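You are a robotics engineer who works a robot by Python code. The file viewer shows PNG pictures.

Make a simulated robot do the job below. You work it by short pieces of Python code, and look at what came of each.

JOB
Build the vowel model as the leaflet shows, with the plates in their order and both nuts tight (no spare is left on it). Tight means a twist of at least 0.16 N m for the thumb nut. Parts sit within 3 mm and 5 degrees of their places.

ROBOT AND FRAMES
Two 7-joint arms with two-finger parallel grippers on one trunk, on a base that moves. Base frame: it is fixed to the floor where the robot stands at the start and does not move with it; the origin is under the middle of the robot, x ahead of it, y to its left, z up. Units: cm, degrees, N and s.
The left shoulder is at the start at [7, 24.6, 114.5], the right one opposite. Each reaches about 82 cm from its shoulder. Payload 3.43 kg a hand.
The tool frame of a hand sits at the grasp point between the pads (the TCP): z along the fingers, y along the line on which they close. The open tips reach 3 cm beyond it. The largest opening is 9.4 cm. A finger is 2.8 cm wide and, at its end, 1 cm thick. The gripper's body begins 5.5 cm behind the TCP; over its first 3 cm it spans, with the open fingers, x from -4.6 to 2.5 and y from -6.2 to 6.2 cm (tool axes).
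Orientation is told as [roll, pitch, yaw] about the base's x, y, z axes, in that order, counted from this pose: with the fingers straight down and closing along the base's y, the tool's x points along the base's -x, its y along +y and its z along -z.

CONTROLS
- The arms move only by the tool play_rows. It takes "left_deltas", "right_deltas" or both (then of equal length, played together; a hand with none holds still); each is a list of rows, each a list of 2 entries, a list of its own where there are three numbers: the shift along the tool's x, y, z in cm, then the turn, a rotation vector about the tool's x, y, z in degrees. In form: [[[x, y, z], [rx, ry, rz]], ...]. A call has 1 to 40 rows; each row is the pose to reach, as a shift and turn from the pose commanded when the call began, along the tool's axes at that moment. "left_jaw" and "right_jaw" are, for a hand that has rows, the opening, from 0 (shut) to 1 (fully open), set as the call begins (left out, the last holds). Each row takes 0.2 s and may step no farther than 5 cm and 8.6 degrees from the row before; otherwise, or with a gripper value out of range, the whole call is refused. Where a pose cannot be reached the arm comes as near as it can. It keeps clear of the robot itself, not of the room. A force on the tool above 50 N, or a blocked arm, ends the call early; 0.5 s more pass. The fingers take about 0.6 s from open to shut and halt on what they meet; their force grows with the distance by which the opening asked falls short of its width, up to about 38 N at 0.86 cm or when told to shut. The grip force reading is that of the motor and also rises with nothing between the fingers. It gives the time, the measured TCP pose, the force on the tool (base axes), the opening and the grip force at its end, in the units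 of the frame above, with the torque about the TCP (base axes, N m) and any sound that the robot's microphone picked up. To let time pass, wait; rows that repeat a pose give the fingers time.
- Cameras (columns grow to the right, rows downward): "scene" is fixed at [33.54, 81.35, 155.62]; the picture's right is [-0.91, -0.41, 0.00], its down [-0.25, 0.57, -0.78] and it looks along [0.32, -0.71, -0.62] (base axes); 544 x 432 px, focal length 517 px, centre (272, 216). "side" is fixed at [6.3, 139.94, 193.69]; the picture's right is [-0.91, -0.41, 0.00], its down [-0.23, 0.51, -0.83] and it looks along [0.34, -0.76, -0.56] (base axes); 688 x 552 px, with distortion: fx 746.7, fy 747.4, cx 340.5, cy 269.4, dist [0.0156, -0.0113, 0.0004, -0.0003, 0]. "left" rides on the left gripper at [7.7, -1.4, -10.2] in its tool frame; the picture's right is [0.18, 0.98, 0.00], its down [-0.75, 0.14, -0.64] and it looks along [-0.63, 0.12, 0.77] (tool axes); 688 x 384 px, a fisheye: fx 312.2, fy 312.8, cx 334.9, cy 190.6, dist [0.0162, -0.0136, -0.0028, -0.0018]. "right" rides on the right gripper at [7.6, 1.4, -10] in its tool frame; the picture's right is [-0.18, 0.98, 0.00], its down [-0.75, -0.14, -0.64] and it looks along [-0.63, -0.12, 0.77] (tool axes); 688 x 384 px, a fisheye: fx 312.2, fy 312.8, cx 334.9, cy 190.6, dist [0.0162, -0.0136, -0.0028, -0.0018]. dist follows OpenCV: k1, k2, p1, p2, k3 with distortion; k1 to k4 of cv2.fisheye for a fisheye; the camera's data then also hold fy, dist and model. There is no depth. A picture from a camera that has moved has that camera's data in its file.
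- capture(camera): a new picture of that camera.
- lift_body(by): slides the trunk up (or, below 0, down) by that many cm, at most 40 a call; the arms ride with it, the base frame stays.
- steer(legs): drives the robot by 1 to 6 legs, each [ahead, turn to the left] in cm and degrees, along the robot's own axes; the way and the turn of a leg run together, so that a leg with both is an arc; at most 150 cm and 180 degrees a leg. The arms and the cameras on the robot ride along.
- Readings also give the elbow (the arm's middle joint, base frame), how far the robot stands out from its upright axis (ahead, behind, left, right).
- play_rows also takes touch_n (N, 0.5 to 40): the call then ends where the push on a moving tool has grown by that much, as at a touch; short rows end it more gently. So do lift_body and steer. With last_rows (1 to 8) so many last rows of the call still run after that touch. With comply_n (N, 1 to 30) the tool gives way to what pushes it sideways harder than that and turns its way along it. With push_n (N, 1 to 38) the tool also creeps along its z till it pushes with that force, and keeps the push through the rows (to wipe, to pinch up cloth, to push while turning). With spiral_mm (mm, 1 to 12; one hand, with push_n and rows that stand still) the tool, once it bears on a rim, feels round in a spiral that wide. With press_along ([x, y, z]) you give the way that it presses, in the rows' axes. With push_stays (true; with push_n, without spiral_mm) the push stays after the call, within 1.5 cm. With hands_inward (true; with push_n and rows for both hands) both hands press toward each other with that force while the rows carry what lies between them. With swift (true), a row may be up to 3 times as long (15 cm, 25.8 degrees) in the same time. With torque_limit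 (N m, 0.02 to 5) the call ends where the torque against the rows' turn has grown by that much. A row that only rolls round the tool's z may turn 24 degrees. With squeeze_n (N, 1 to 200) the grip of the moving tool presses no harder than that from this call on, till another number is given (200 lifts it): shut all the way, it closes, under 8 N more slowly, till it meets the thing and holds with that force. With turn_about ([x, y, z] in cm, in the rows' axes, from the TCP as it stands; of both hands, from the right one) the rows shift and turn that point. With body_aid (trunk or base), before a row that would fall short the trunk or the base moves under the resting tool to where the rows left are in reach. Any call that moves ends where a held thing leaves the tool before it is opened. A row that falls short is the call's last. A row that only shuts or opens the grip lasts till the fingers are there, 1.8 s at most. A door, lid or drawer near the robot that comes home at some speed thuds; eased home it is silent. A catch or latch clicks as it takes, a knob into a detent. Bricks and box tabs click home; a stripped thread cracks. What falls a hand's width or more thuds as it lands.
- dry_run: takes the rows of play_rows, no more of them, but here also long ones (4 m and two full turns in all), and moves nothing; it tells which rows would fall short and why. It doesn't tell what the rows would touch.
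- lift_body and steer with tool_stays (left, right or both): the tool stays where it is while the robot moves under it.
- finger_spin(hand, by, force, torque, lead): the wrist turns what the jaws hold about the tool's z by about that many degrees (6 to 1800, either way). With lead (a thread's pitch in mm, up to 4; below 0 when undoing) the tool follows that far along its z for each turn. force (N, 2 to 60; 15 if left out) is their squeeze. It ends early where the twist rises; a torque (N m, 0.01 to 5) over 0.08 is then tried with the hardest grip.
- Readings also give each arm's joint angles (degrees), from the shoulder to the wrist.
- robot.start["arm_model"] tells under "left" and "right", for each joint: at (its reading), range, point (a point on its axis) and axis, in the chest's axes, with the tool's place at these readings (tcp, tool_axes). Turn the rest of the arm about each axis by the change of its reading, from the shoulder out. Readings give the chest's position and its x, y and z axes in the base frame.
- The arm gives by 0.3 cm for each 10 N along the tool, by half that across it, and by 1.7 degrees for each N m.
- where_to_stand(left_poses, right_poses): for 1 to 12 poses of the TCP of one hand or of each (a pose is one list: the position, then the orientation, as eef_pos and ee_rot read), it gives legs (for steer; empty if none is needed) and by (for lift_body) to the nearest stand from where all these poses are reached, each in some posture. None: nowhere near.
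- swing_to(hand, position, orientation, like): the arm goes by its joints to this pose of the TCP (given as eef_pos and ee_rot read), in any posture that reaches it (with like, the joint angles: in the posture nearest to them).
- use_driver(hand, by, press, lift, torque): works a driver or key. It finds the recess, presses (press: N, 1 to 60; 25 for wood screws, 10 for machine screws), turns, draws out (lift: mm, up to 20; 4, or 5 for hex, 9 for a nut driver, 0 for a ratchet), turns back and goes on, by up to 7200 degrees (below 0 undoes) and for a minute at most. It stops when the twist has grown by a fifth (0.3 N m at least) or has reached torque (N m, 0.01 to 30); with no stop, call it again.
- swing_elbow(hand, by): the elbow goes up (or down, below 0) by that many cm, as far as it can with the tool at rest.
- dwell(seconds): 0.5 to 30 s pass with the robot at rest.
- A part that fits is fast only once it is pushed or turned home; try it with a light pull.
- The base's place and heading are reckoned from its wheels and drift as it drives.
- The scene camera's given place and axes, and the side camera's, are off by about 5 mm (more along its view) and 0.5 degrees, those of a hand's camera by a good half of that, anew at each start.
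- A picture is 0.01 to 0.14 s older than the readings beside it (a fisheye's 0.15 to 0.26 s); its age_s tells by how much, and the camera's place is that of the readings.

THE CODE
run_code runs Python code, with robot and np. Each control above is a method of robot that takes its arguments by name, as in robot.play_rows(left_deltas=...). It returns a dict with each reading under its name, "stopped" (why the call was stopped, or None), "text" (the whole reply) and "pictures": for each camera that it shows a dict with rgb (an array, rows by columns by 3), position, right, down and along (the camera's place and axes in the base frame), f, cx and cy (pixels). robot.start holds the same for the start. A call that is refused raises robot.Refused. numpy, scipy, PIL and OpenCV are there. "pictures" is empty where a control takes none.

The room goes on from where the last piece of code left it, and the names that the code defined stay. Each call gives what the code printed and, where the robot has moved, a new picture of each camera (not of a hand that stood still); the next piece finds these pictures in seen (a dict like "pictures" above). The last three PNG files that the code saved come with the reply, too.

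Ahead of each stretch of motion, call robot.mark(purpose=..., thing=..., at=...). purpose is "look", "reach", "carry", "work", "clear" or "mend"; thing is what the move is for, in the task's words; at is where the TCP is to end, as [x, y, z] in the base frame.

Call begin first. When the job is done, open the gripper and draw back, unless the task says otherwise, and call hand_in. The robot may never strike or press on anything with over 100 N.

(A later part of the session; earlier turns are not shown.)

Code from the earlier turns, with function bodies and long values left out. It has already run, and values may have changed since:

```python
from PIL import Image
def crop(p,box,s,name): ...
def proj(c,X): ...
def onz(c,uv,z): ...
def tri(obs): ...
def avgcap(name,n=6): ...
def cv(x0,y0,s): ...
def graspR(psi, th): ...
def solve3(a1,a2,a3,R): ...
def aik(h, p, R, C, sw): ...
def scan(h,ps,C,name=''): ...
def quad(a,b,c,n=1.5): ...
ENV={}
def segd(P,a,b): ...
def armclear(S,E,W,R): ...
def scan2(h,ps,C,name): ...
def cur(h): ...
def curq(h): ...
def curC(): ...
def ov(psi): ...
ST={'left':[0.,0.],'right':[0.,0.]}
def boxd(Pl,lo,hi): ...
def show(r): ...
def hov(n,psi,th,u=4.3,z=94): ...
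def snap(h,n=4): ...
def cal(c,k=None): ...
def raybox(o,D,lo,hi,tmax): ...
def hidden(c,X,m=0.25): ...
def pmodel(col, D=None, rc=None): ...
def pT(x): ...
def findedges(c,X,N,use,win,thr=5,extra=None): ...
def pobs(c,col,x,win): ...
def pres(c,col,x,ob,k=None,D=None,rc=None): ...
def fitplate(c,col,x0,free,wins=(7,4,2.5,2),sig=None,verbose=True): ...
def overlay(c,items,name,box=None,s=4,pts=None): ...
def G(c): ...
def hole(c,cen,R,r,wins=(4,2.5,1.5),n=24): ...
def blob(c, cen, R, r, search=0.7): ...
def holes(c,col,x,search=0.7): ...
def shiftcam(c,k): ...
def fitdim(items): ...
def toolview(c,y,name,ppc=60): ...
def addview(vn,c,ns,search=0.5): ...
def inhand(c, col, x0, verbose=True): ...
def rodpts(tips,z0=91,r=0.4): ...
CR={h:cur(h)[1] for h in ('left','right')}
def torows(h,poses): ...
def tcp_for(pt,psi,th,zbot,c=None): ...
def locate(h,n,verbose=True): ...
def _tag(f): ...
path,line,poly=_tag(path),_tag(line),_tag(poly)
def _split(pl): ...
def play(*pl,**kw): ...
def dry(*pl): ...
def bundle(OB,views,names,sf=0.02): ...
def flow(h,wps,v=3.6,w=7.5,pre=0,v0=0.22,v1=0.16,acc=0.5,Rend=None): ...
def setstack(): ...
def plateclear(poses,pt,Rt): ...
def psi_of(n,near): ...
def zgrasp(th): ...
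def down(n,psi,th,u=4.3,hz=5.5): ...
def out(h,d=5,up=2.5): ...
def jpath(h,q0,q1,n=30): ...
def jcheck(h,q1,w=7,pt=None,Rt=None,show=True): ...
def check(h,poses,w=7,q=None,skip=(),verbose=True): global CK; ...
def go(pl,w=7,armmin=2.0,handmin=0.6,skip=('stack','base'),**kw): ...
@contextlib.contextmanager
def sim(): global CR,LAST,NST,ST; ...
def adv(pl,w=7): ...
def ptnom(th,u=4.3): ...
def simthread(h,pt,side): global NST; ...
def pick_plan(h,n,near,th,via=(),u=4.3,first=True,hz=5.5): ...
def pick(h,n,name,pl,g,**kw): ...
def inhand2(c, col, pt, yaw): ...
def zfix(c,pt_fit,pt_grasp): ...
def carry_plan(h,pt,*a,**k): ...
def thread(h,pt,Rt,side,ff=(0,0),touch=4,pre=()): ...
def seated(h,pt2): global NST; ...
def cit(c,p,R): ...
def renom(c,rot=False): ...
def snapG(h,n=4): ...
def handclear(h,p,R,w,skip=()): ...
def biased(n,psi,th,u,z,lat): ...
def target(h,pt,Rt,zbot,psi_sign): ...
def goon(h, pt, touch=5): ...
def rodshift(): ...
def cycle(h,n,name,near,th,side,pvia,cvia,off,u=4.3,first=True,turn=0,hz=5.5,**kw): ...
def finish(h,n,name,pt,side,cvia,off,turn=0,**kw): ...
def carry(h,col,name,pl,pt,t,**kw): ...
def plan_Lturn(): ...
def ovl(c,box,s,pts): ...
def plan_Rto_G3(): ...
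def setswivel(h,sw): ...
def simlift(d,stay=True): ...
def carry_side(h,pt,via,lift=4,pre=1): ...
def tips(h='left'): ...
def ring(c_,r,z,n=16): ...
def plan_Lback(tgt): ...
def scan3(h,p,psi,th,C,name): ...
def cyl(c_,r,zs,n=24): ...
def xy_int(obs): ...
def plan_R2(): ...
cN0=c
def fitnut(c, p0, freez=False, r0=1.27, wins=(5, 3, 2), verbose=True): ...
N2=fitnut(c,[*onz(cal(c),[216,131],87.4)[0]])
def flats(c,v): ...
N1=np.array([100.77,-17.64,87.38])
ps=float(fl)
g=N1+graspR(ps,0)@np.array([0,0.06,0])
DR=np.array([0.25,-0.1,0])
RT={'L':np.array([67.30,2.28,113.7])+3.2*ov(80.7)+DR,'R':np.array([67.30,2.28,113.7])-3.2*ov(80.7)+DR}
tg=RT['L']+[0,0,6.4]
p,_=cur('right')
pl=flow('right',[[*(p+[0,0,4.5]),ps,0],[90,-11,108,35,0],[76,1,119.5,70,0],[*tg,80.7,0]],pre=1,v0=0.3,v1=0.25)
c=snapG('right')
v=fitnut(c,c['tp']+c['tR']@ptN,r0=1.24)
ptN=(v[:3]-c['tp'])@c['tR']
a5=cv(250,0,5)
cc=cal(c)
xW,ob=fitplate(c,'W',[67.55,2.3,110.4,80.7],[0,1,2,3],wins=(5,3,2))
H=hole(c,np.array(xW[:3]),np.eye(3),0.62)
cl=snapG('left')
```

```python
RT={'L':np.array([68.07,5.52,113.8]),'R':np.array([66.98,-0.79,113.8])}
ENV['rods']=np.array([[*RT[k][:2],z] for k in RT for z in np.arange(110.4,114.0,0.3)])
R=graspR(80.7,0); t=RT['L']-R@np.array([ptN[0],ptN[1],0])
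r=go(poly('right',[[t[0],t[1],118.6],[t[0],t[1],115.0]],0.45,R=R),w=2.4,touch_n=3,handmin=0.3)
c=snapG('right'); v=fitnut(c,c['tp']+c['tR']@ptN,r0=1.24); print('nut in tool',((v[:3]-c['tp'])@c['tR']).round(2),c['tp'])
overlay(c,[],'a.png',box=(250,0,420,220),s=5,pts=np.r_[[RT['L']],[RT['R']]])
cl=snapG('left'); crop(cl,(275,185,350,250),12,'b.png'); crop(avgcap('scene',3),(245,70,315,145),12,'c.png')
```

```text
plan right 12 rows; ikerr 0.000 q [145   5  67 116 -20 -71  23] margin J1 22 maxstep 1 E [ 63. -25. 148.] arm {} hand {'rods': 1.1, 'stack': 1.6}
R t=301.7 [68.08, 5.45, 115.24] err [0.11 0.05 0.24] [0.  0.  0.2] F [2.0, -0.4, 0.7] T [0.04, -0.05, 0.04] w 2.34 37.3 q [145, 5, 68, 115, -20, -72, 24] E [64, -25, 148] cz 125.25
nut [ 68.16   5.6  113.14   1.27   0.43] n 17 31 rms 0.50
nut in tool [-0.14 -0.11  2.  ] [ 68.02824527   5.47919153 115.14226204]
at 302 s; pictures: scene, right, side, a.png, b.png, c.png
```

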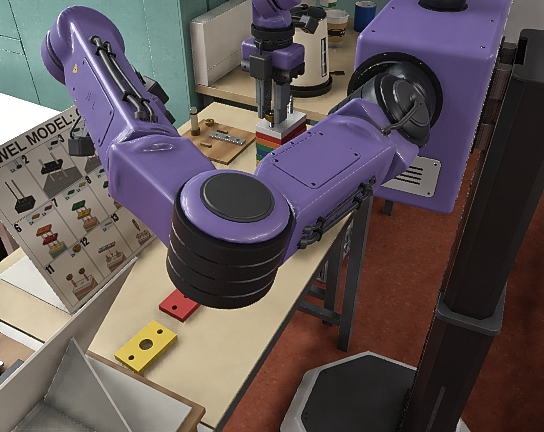

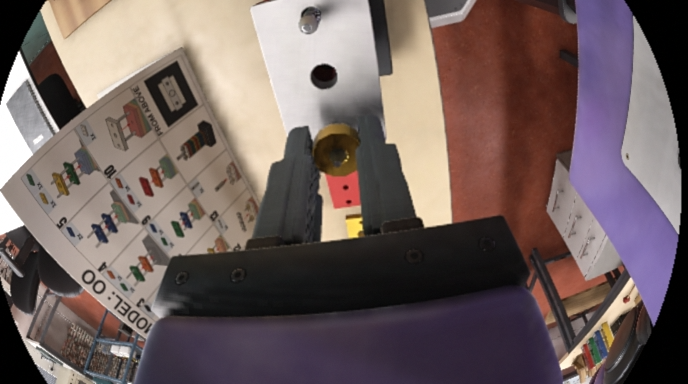

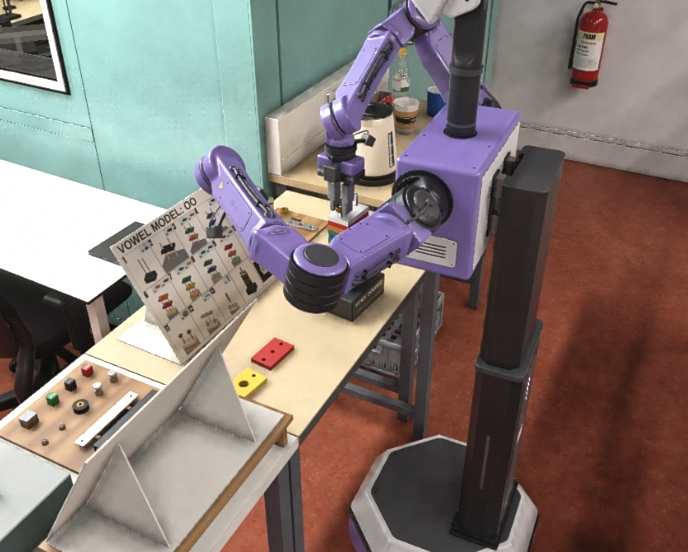

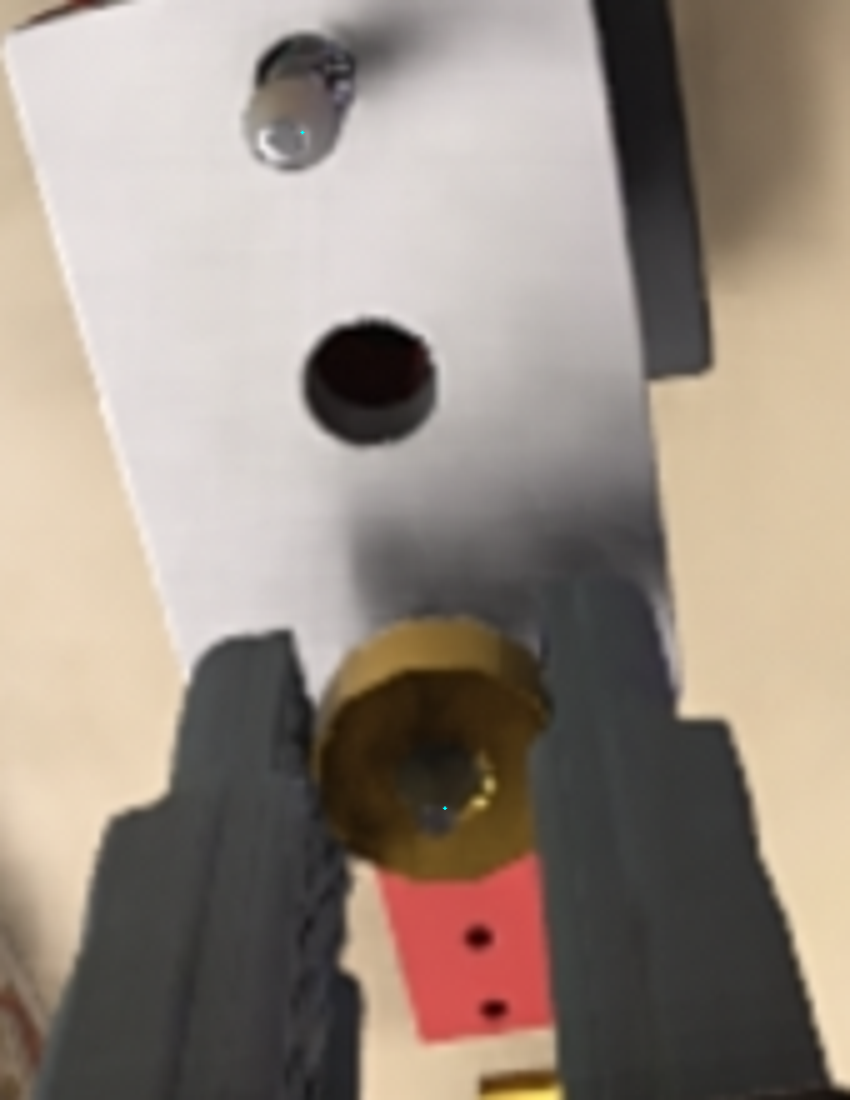

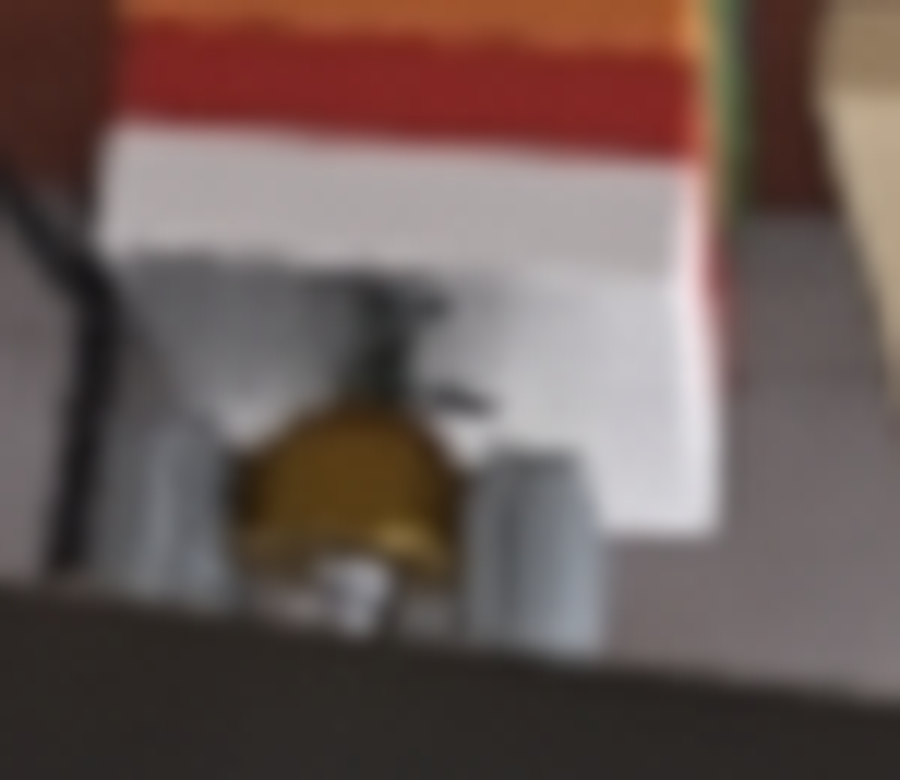

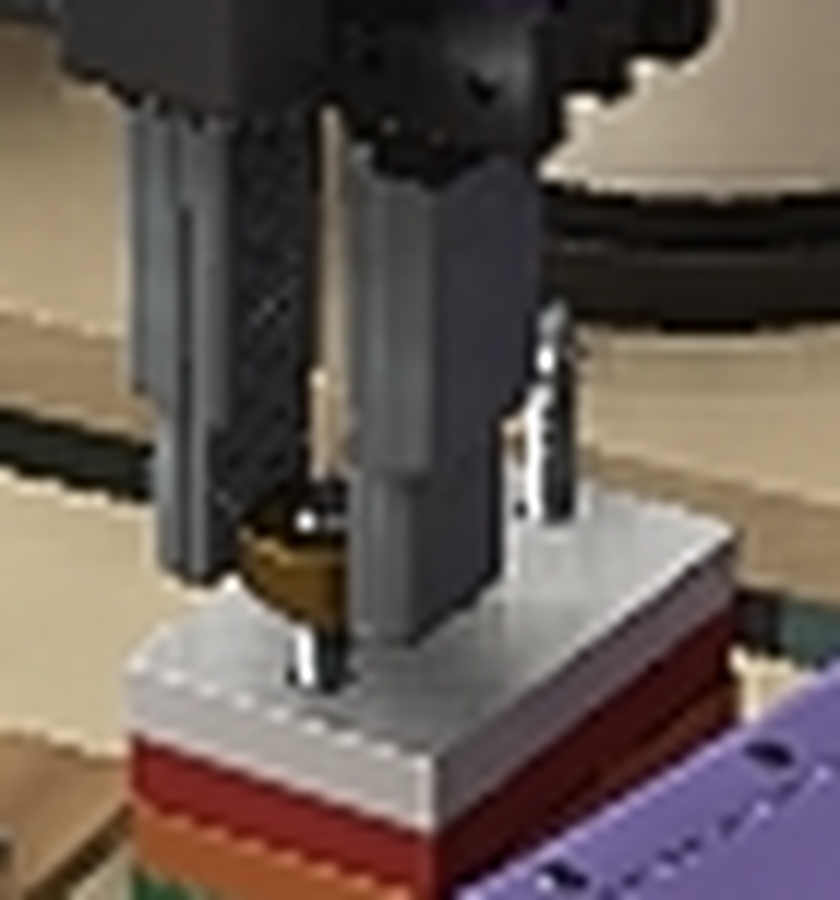

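```python
p,_=cur('right')
r=go(poly('right',[p+[0.05,0,-0.15],p+[0.05,0,-1.35]],0.2),w=2.4,touch_n=3,handmin=0.3)
c=snapG('right'); v=fitnut(c,c['tp']+c['tR']@ptN,r0=1.24); print('nut in tool',((v[:3]-c['tp'])@c['tR']).round(2),c['tp'])
cl=snapG('left'); crop(cl,(275,185,350,250),12,'b.png'); crop(avgcap('scene',3),(245,70,315,145),12,'c.png')
```

```text
plan right 7 rows; ikerr 0.000 q [144   4  67 116 -22 -70  24] margin J1 25 maxstep 0 E [ 64. -24. 148.] arm {} hand {'rods': 1.2, 'stack': 0.4}
R t=303.4 [68.23, 5.41, 114.33] err [ 0.15 -0.07  0.54] [-0.08  0.11  0.17] F [0.2, -0.7, 0.2] T [-0.02, 0.02, 0.01] w 2.33 37.7 q [144, 5, 67, 116, -21, -71, 24] E [63, -24, 148] cz 125.25
   ! ["stopped in row 6 (right hand): the force on the tool changed by as much as was asked; the commanded pose now lies on the row's line, as far along as the tool got"]
nut [ 68.24   5.56 112.38   1.28   0.44] n 16 30 rms 0.49
nut in tool [-0.15 -0.11  2.  ] [ 68.11090523   5.42996997 114.3822941 ]
at 303 s; pictures: scene, right, side, b.png, c.png
```

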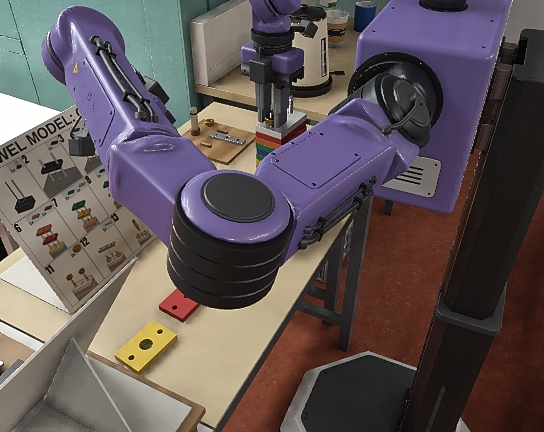

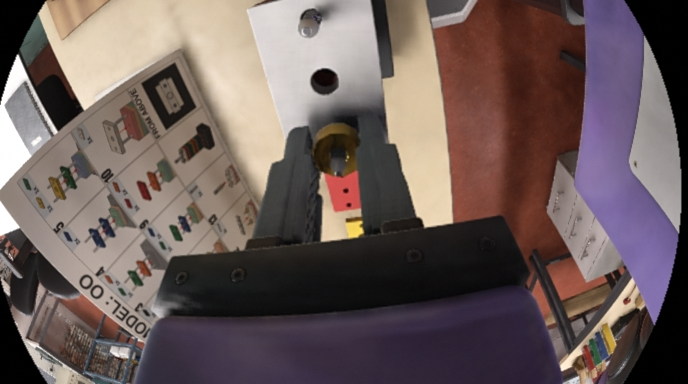

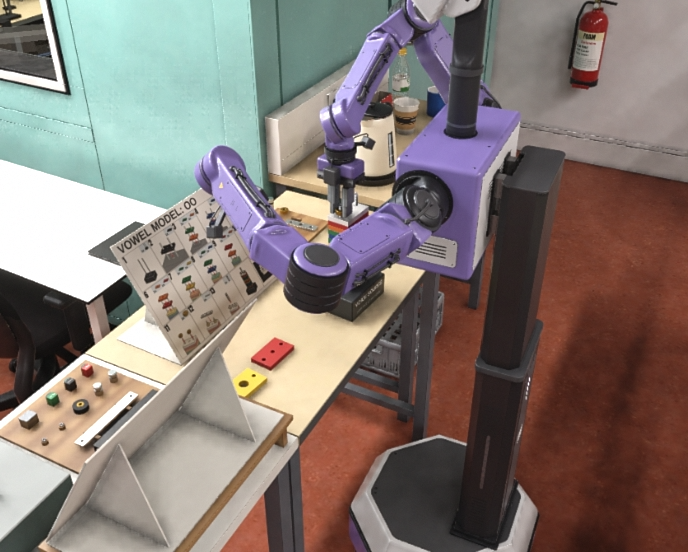

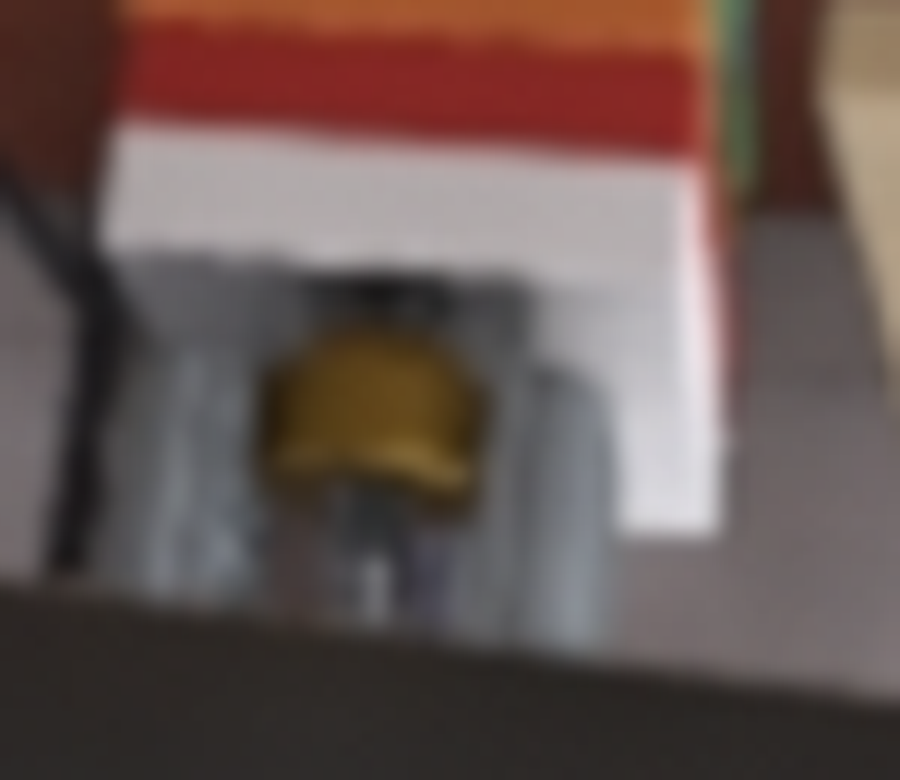

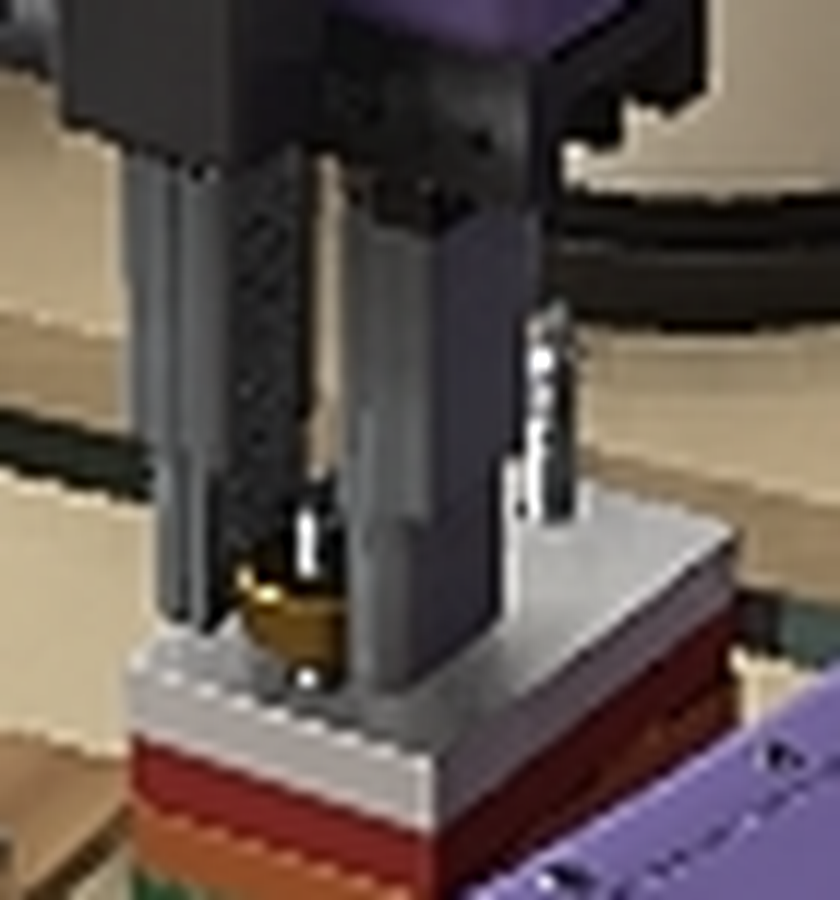

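```python
robot.mark(purpose='work',thing='thumb nut',at=[RT['L'][0],RT['L'][1],113.8])
p,R=cur('right'); d=R@np.array([-0.14,-0.04,0]); d[2]=-0.05
r=play(([(p,CR['right']),(p+d,CR['right'])],ST['right'],'right'),right_jaw=0.34)
c=snapG('right'); v=fitnut(c,c['tp']+c['tR']@np.array([0,-0.06,2.0]),r0=1.24); print('nut in tool',((v[:3]-c['tp'])@c['tR']).round(2),c['tp'])
overlay(c,[],'a.png',box=(280,100,400,210),s=8,pts=np.r_[ring(v,v[3],v[2],24),ring(v,v[4],v[2],12),[c['tp']+c['tR']@[0,0,z] for z in (0.3,0.5,1,2)]])
```

```text
R t=304.5 [68.12, 5.64, 114.15] err [-0.05  0.08 -0.18] [-0.07  0.1   0.14] F [0.4, 0.9, 0.6] T [-0.03, -0.01, -0.01] w 3.21 0.1 q [144, 4, 67, 115, -21, -70, 24] E [64, -24, 148] cz 125.25
nut [ 68.22   5.65 112.31   1.28   0.44] n 32 27 rms 0.75
nut in tool [-0.05 -0.13  2.  ] [ 68.08771132   5.62130044 114.30509054]
at 304 s; pictures: scene, right, side, a.png
```

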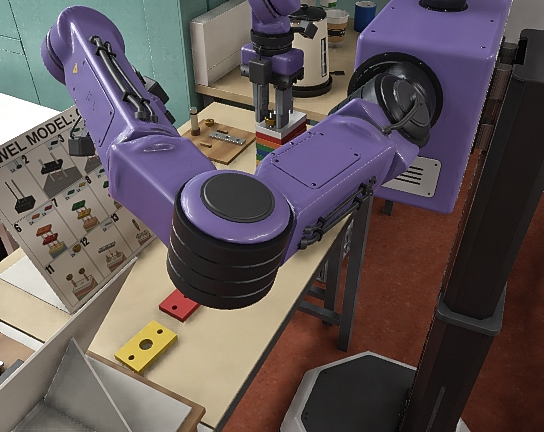

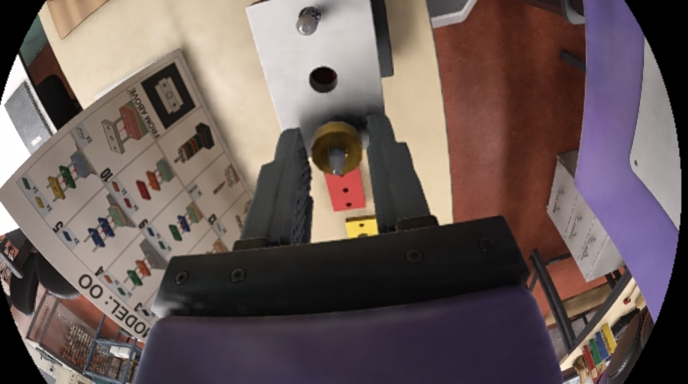

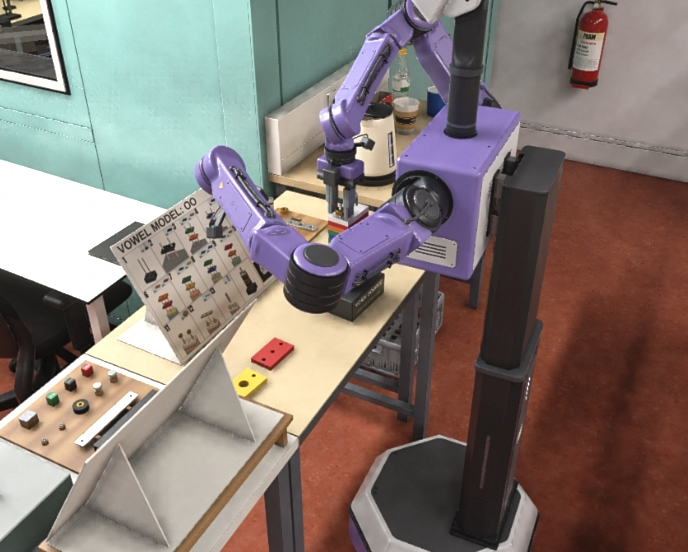

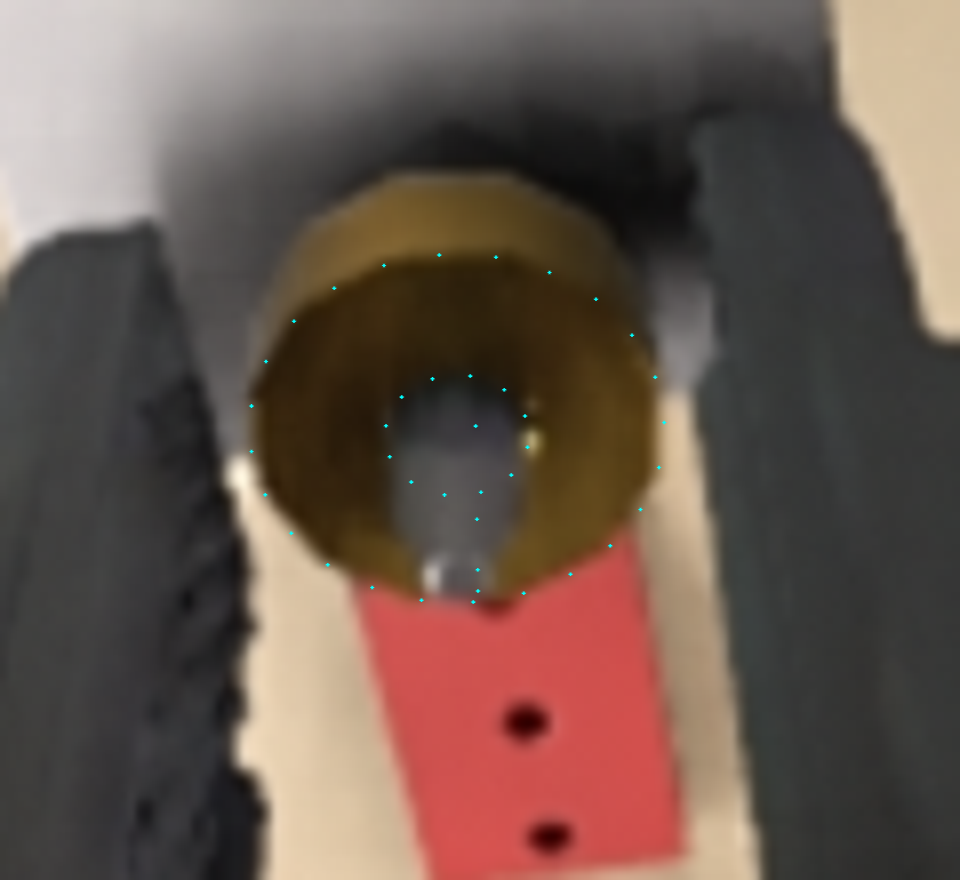

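```python
def sync(h):
    p,R=cur(h); CR[h]=R; x=R[:,0]; ps=np.degrees(np.arctan2(-x[1],-x[0])); ST[h]=[float(ST[h][0]+(ps-ST[h][0]+180)%360-180),0.]
r=robot.finger_spin(hand='right',by=720,force=15,torque=0.25,lead=1.25); LAST=r; show(r); sync('right')
c=snapG('right'); v=fitnut(c,c['tp']+c['tR']@np.array([0,-0.06,2.0]),r0=1.24); print('nut in tool',((v[:3]-c['tp'])@c['tR']).round(2),c['tp'])
overlay(c,[],'a.png',box=(280,100,400,210),s=8,pts=np.r_[ring(v,v[3],v[2],24),ring(v,v[4],v[2],12),[c['tp']+c['tR']@[0,0,z] for z in (0.3,0.5,1,2)]])
cl=snapG('left'); crop(cl,(275,185,350,250),12,'b.png'); crop(avgcap('scene',3),(245,70,315,145),12,'c.png')
```

```text
t 351.0 stopped: None | chest [38.61, 0.06, 125.27] []
  left [76.19, 26.89, 116.45] [0.2, -28.1, -110.1] F [0.6, 0.5, -0.2] T [-0.03, 0.0, -0.02] w 7.11 0.1 q [133, 84, 59, 122, -19, -108, -37] E [51.0, 53.0, 128.0]
  right [68.29, 5.41, 113.93] [0.4, 0.2, 80.7] F [-0.2, -0.1, -0.2] T [-0.01, 0.0, 0.04] w 3.72 0.0 q [140, 6, 69, 116, -25, -74, 28] E [65.0, -25.0, 147.0]
   ['fingers rolled: 720.0', 'strokes: 6']
nut [ 68.24   5.65 111.93   1.29   0.39] n 34 36 rms 0.66
nut in tool [-0.18 -0.1   2.  ] [ 68.12039813   5.48770582 113.9281765 ]
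at 351 s; pictures: scene, right, side, a.png, b.png, c.png
```

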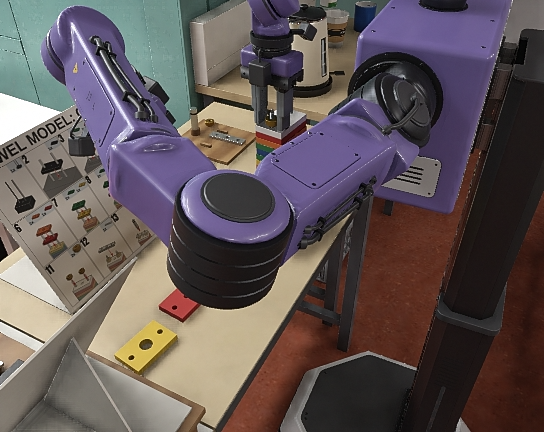

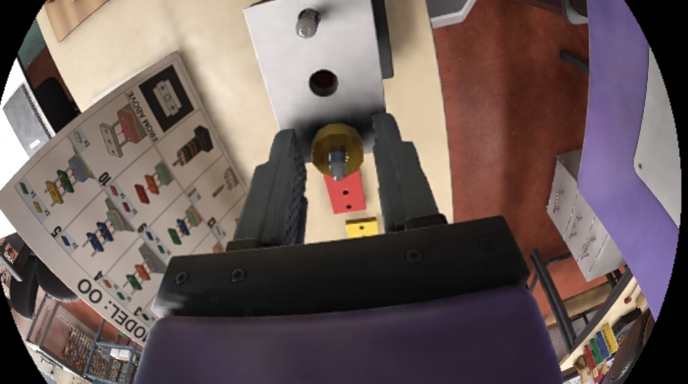

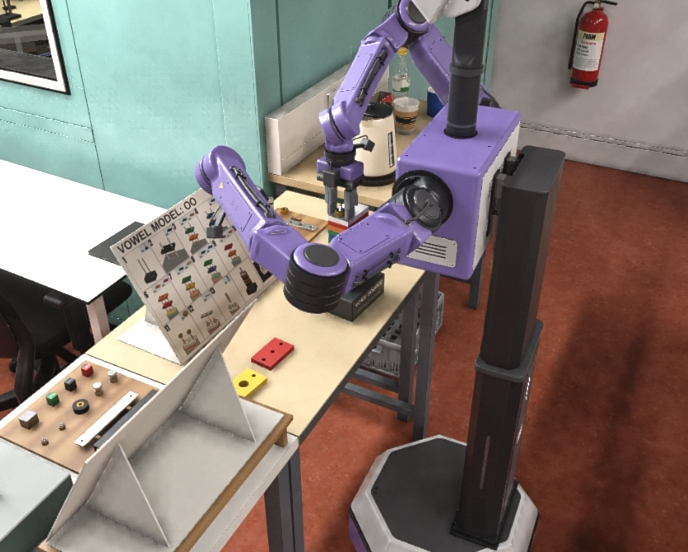

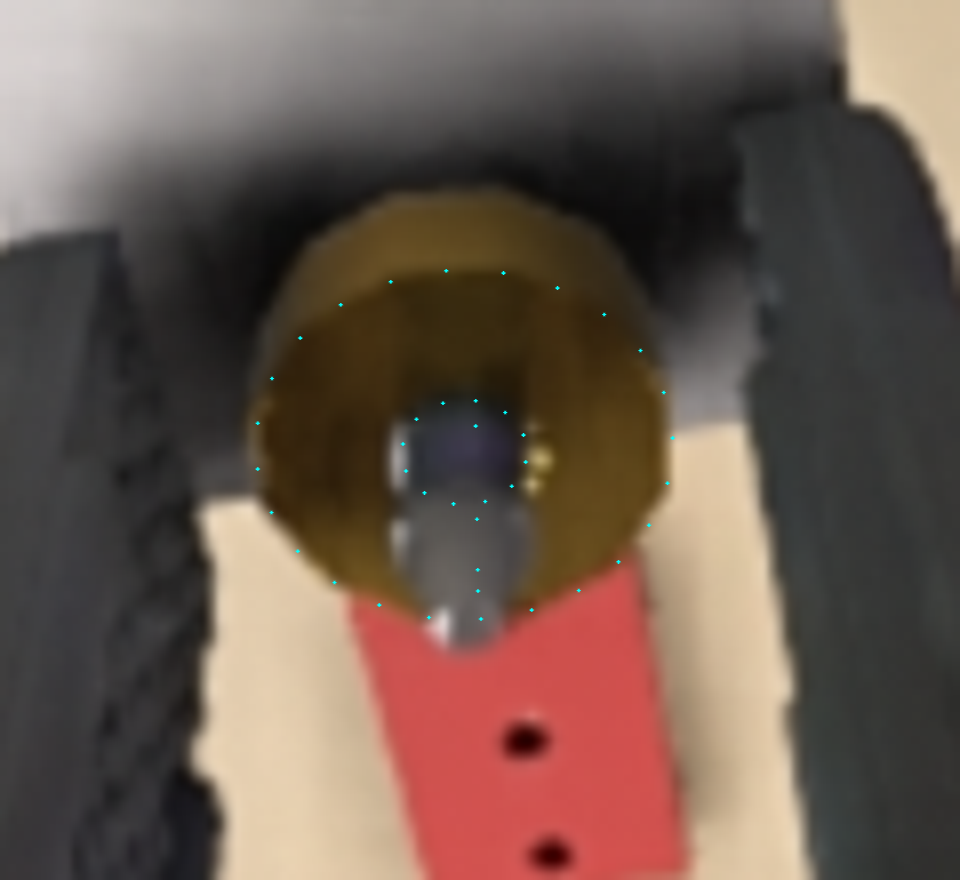

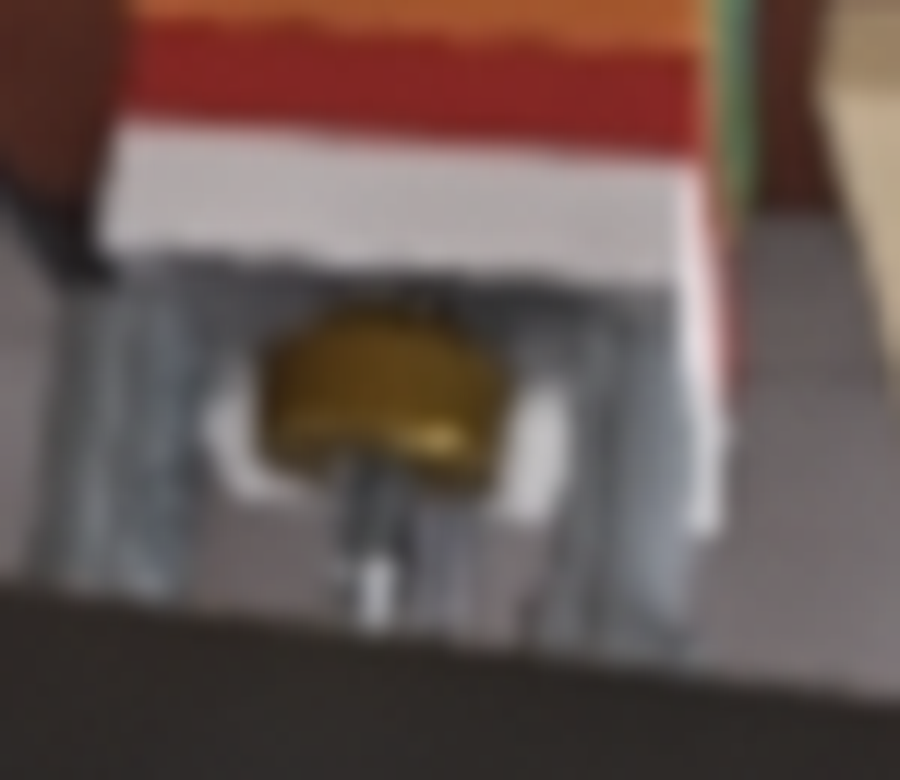

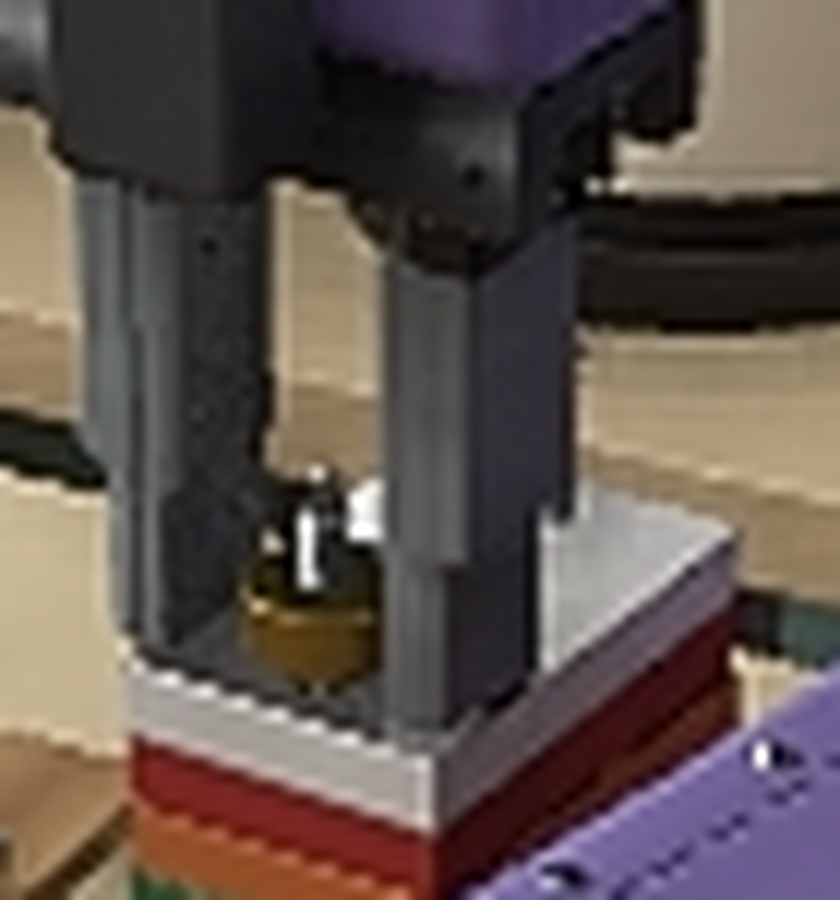

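```python
r=robot.finger_spin(hand='right',by=1080,force=15,torque=0.25,lead=1.25); LAST=r; show(r); sync('right')
c=snapG('right'); v=fitnut(c,c['tp']+c['tR']@np.array([0,-0.06,2.0]),r0=1.24); print('nut in tool',((v[:3]-c['tp'])@c['tR']).round(2),c['tp'])
overlay(c,[],'a.png',box=(280,100,400,210),s=8,pts=np.r_[ring(v,v[3],v[2],24),ring(v,v[4],v[2],12),[c['tp']+c['tR']@[0,0,z] for z in (0.3,0.5,1,2)]])
cl=snapG('left'); crop(cl,(275,185,350,250),12,'b.png'); crop(avgcap('scene',3),(245,70,315,145),12,'c.png')
```

```text
t 414.4 stopped: the twist at the wrist rose to the torque asked for | chest [38.71, -0.05, 125.13] []
  left [76.19, 26.9, 116.44] [0.2, -28.1, -110.1] F [-0.7, 0.2, -0.9] T [0.03, -0.01, 0.03] w 7.11 0.0 q [133, 84, 59, 121, -19, -108, -36] E [51.0, 53.0, 128.0]
  right [68.2, 5.55, 113.52] [0.3, -0.1, 129.5] F [-0.2, 0.0, -0.8] T [0.0, -0.02, 0.0] w 3.76 0.0 q [114, 11, 86, 116, -39, -98, 2] E [72.0, -27.0, 137.0]
   ['fingers rolled: 703.0', 'strokes: 8', 'stopped: the twist at the wrist rose to the torque asked for']
nut [ 68.03   5.86 111.6    1.32   0.41] n 35 36 rms 0.67
nut in tool [-0.27 -0.11  2.  ] [ 68.12850478   5.59469478 113.60259017]
at 414 s; pictures: scene, right, side, a.png, b.png, c.png
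```

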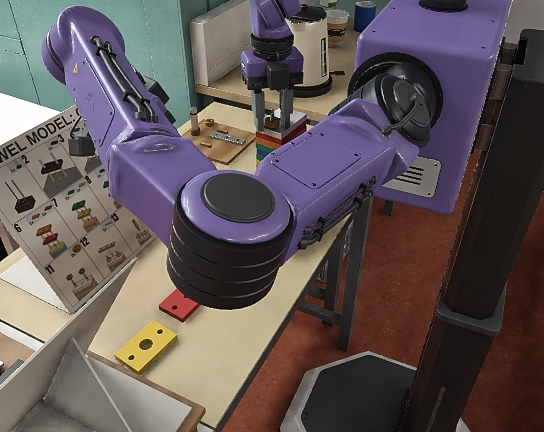

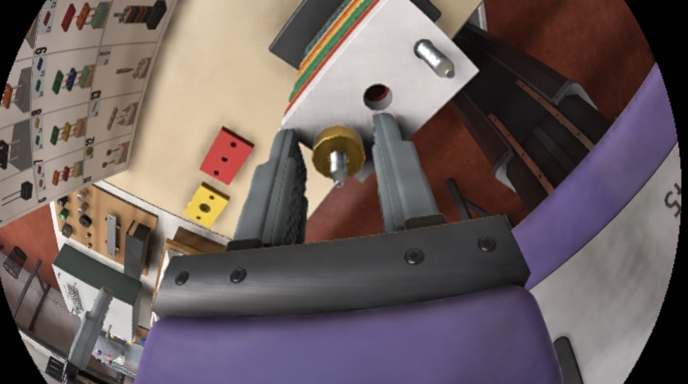

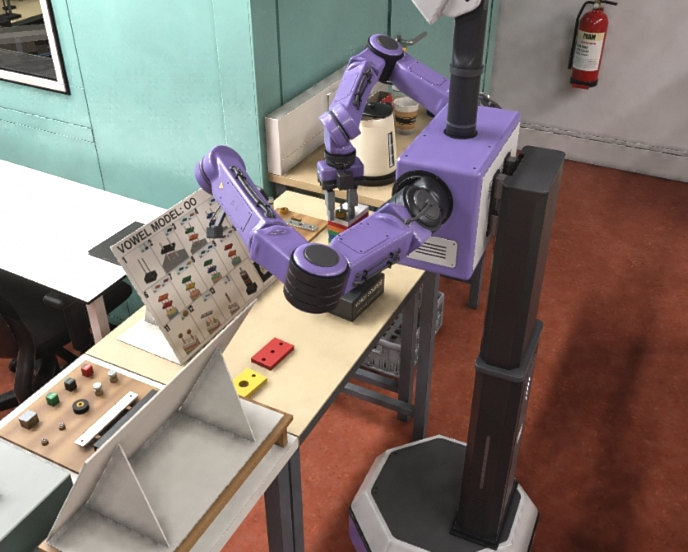

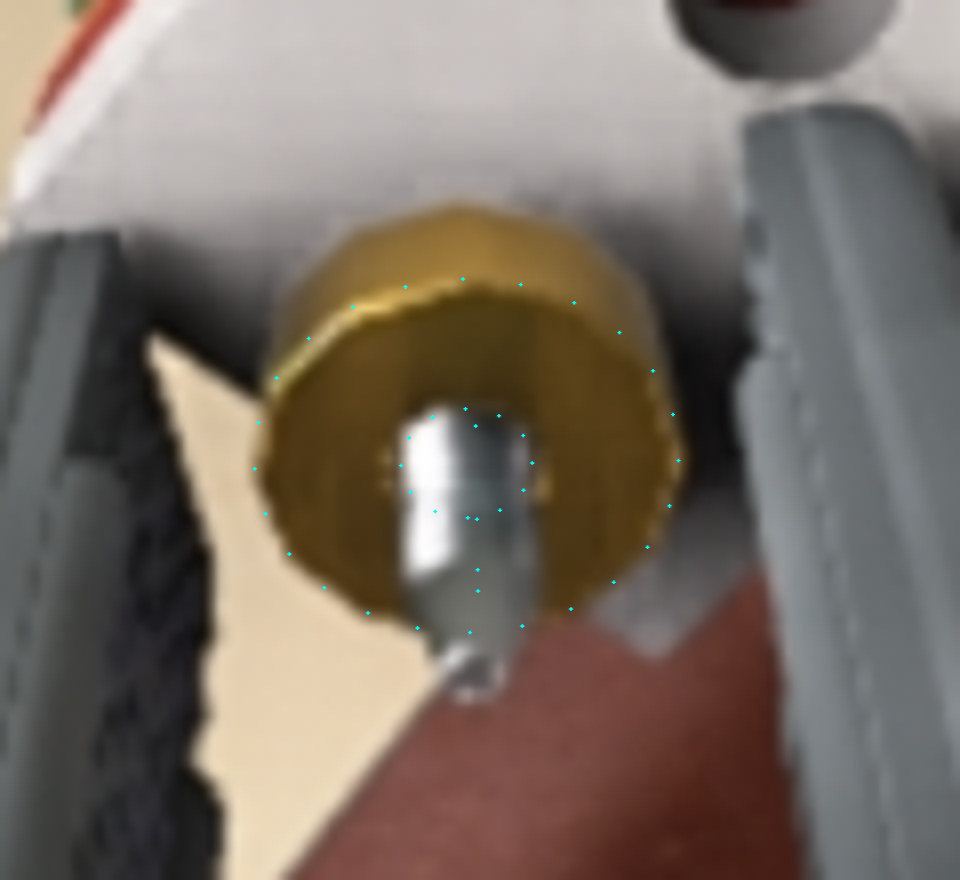

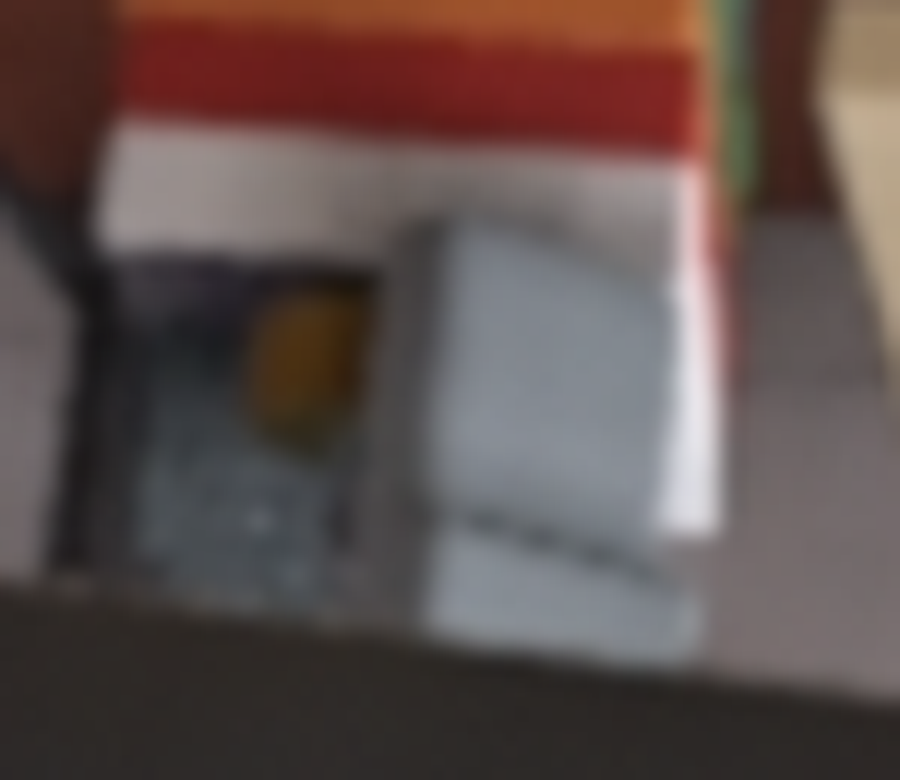

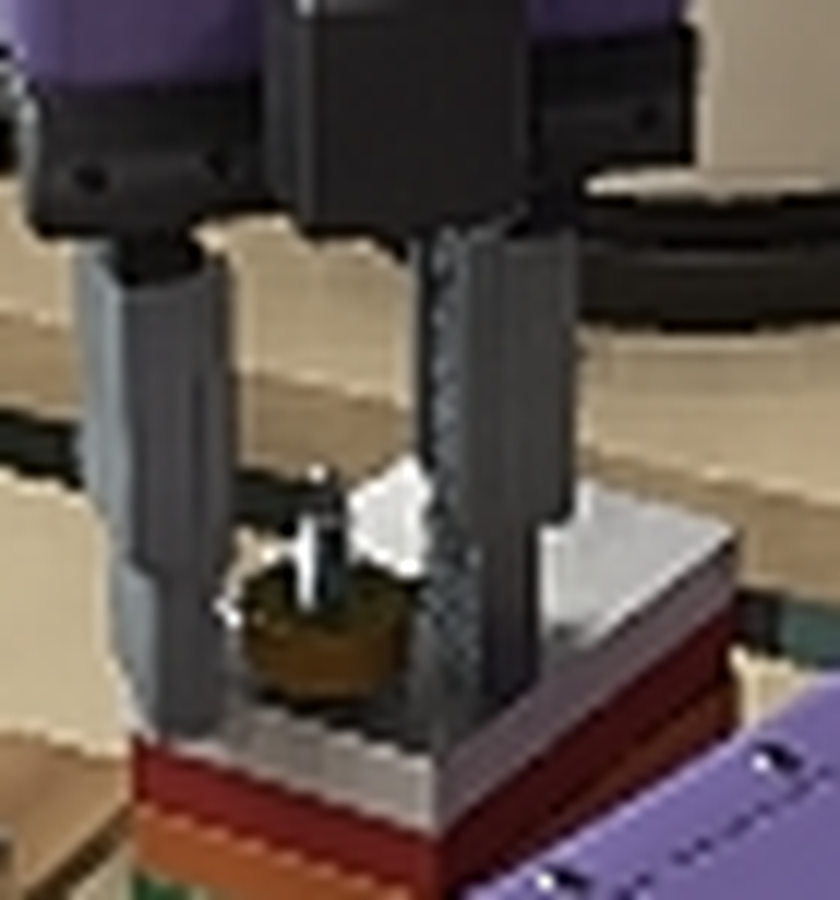

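```python
fl2=flats(cN0,N2); print(fl2,ST['right'])
ps=float(fl2); p,_=cur('right'); s=ST['right']
pl=flow('right',[[*(p+[0,0,5]),*s],[75,-3,119,s[0]-25,0],[93,-24,106,40,0],[N2[0],N2[1],97.5,ps,0],[N2[0],N2[1],91.3,ps,0]],v0=0.3)
robot.mark(purpose='reach',thing='second thumb nut',at=[N2[0],N2[1],89.4])
r=go(pl,w=4.2,right_jaw=0.44)
c=snapG('right'); v=fitnut(c,N2[:3],r0=1.24); print(tri([(cal(cN0),proj(cal(cN0),N2[:3])[0]),(cal(c),proj(cal(c),v[:3])[0])]),cur('right')[0]); print(flats(c,v))
cN2=c; overlay(c,[],'a.png',box=(220,50,450,250),s=5,pts=np.r_[ring(v,v[3],v[2],24),ring(v,v[4],v[2],12)])
cl=snapG('left'); crop(cl,(275,185,350,250),12,'b.png')
```

```text
vertex at 5.3 deg, amp 0.019
-9.690506555566841 [129.5, 0.0]
 plan right 26 rows; ikerr 0.000 q [ 90  29  57  53 -47 -76  50] margin J4 29 maxstep 6 E [ 72. -37. 124.] arm {'tube': 6.3} hand {'rods': 2.0, 'stack': 1.5, 'tube': 1.4}
R t=420.2 [102.2, -29.18, 91.33] err [ 0.13 -0.04  0.03] [-0.31 -0.05 -0.01] F [1.0, -0.1, 0.0] T [-0.03, -0.01, 0.0] w 4.11 0.1 q [91, 28, 56, 52, -46, -76, 50] E [72, -36, 123] cz 125.04
nut [102.15 -28.89  87.4    1.26   0.42] n 36 36 rms 0.35
(array([101.76275417, -28.76156267,  88.10608924]), [array([-0. ,  0.1]), array([-0. , -0.2])]) [102.20823275 -29.13612998  91.32460247]
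vertex at 5.3 deg, amp 0.013
-9.67695408781725
at 420 s; pictures: scene, right, side, a.png, b.png
```

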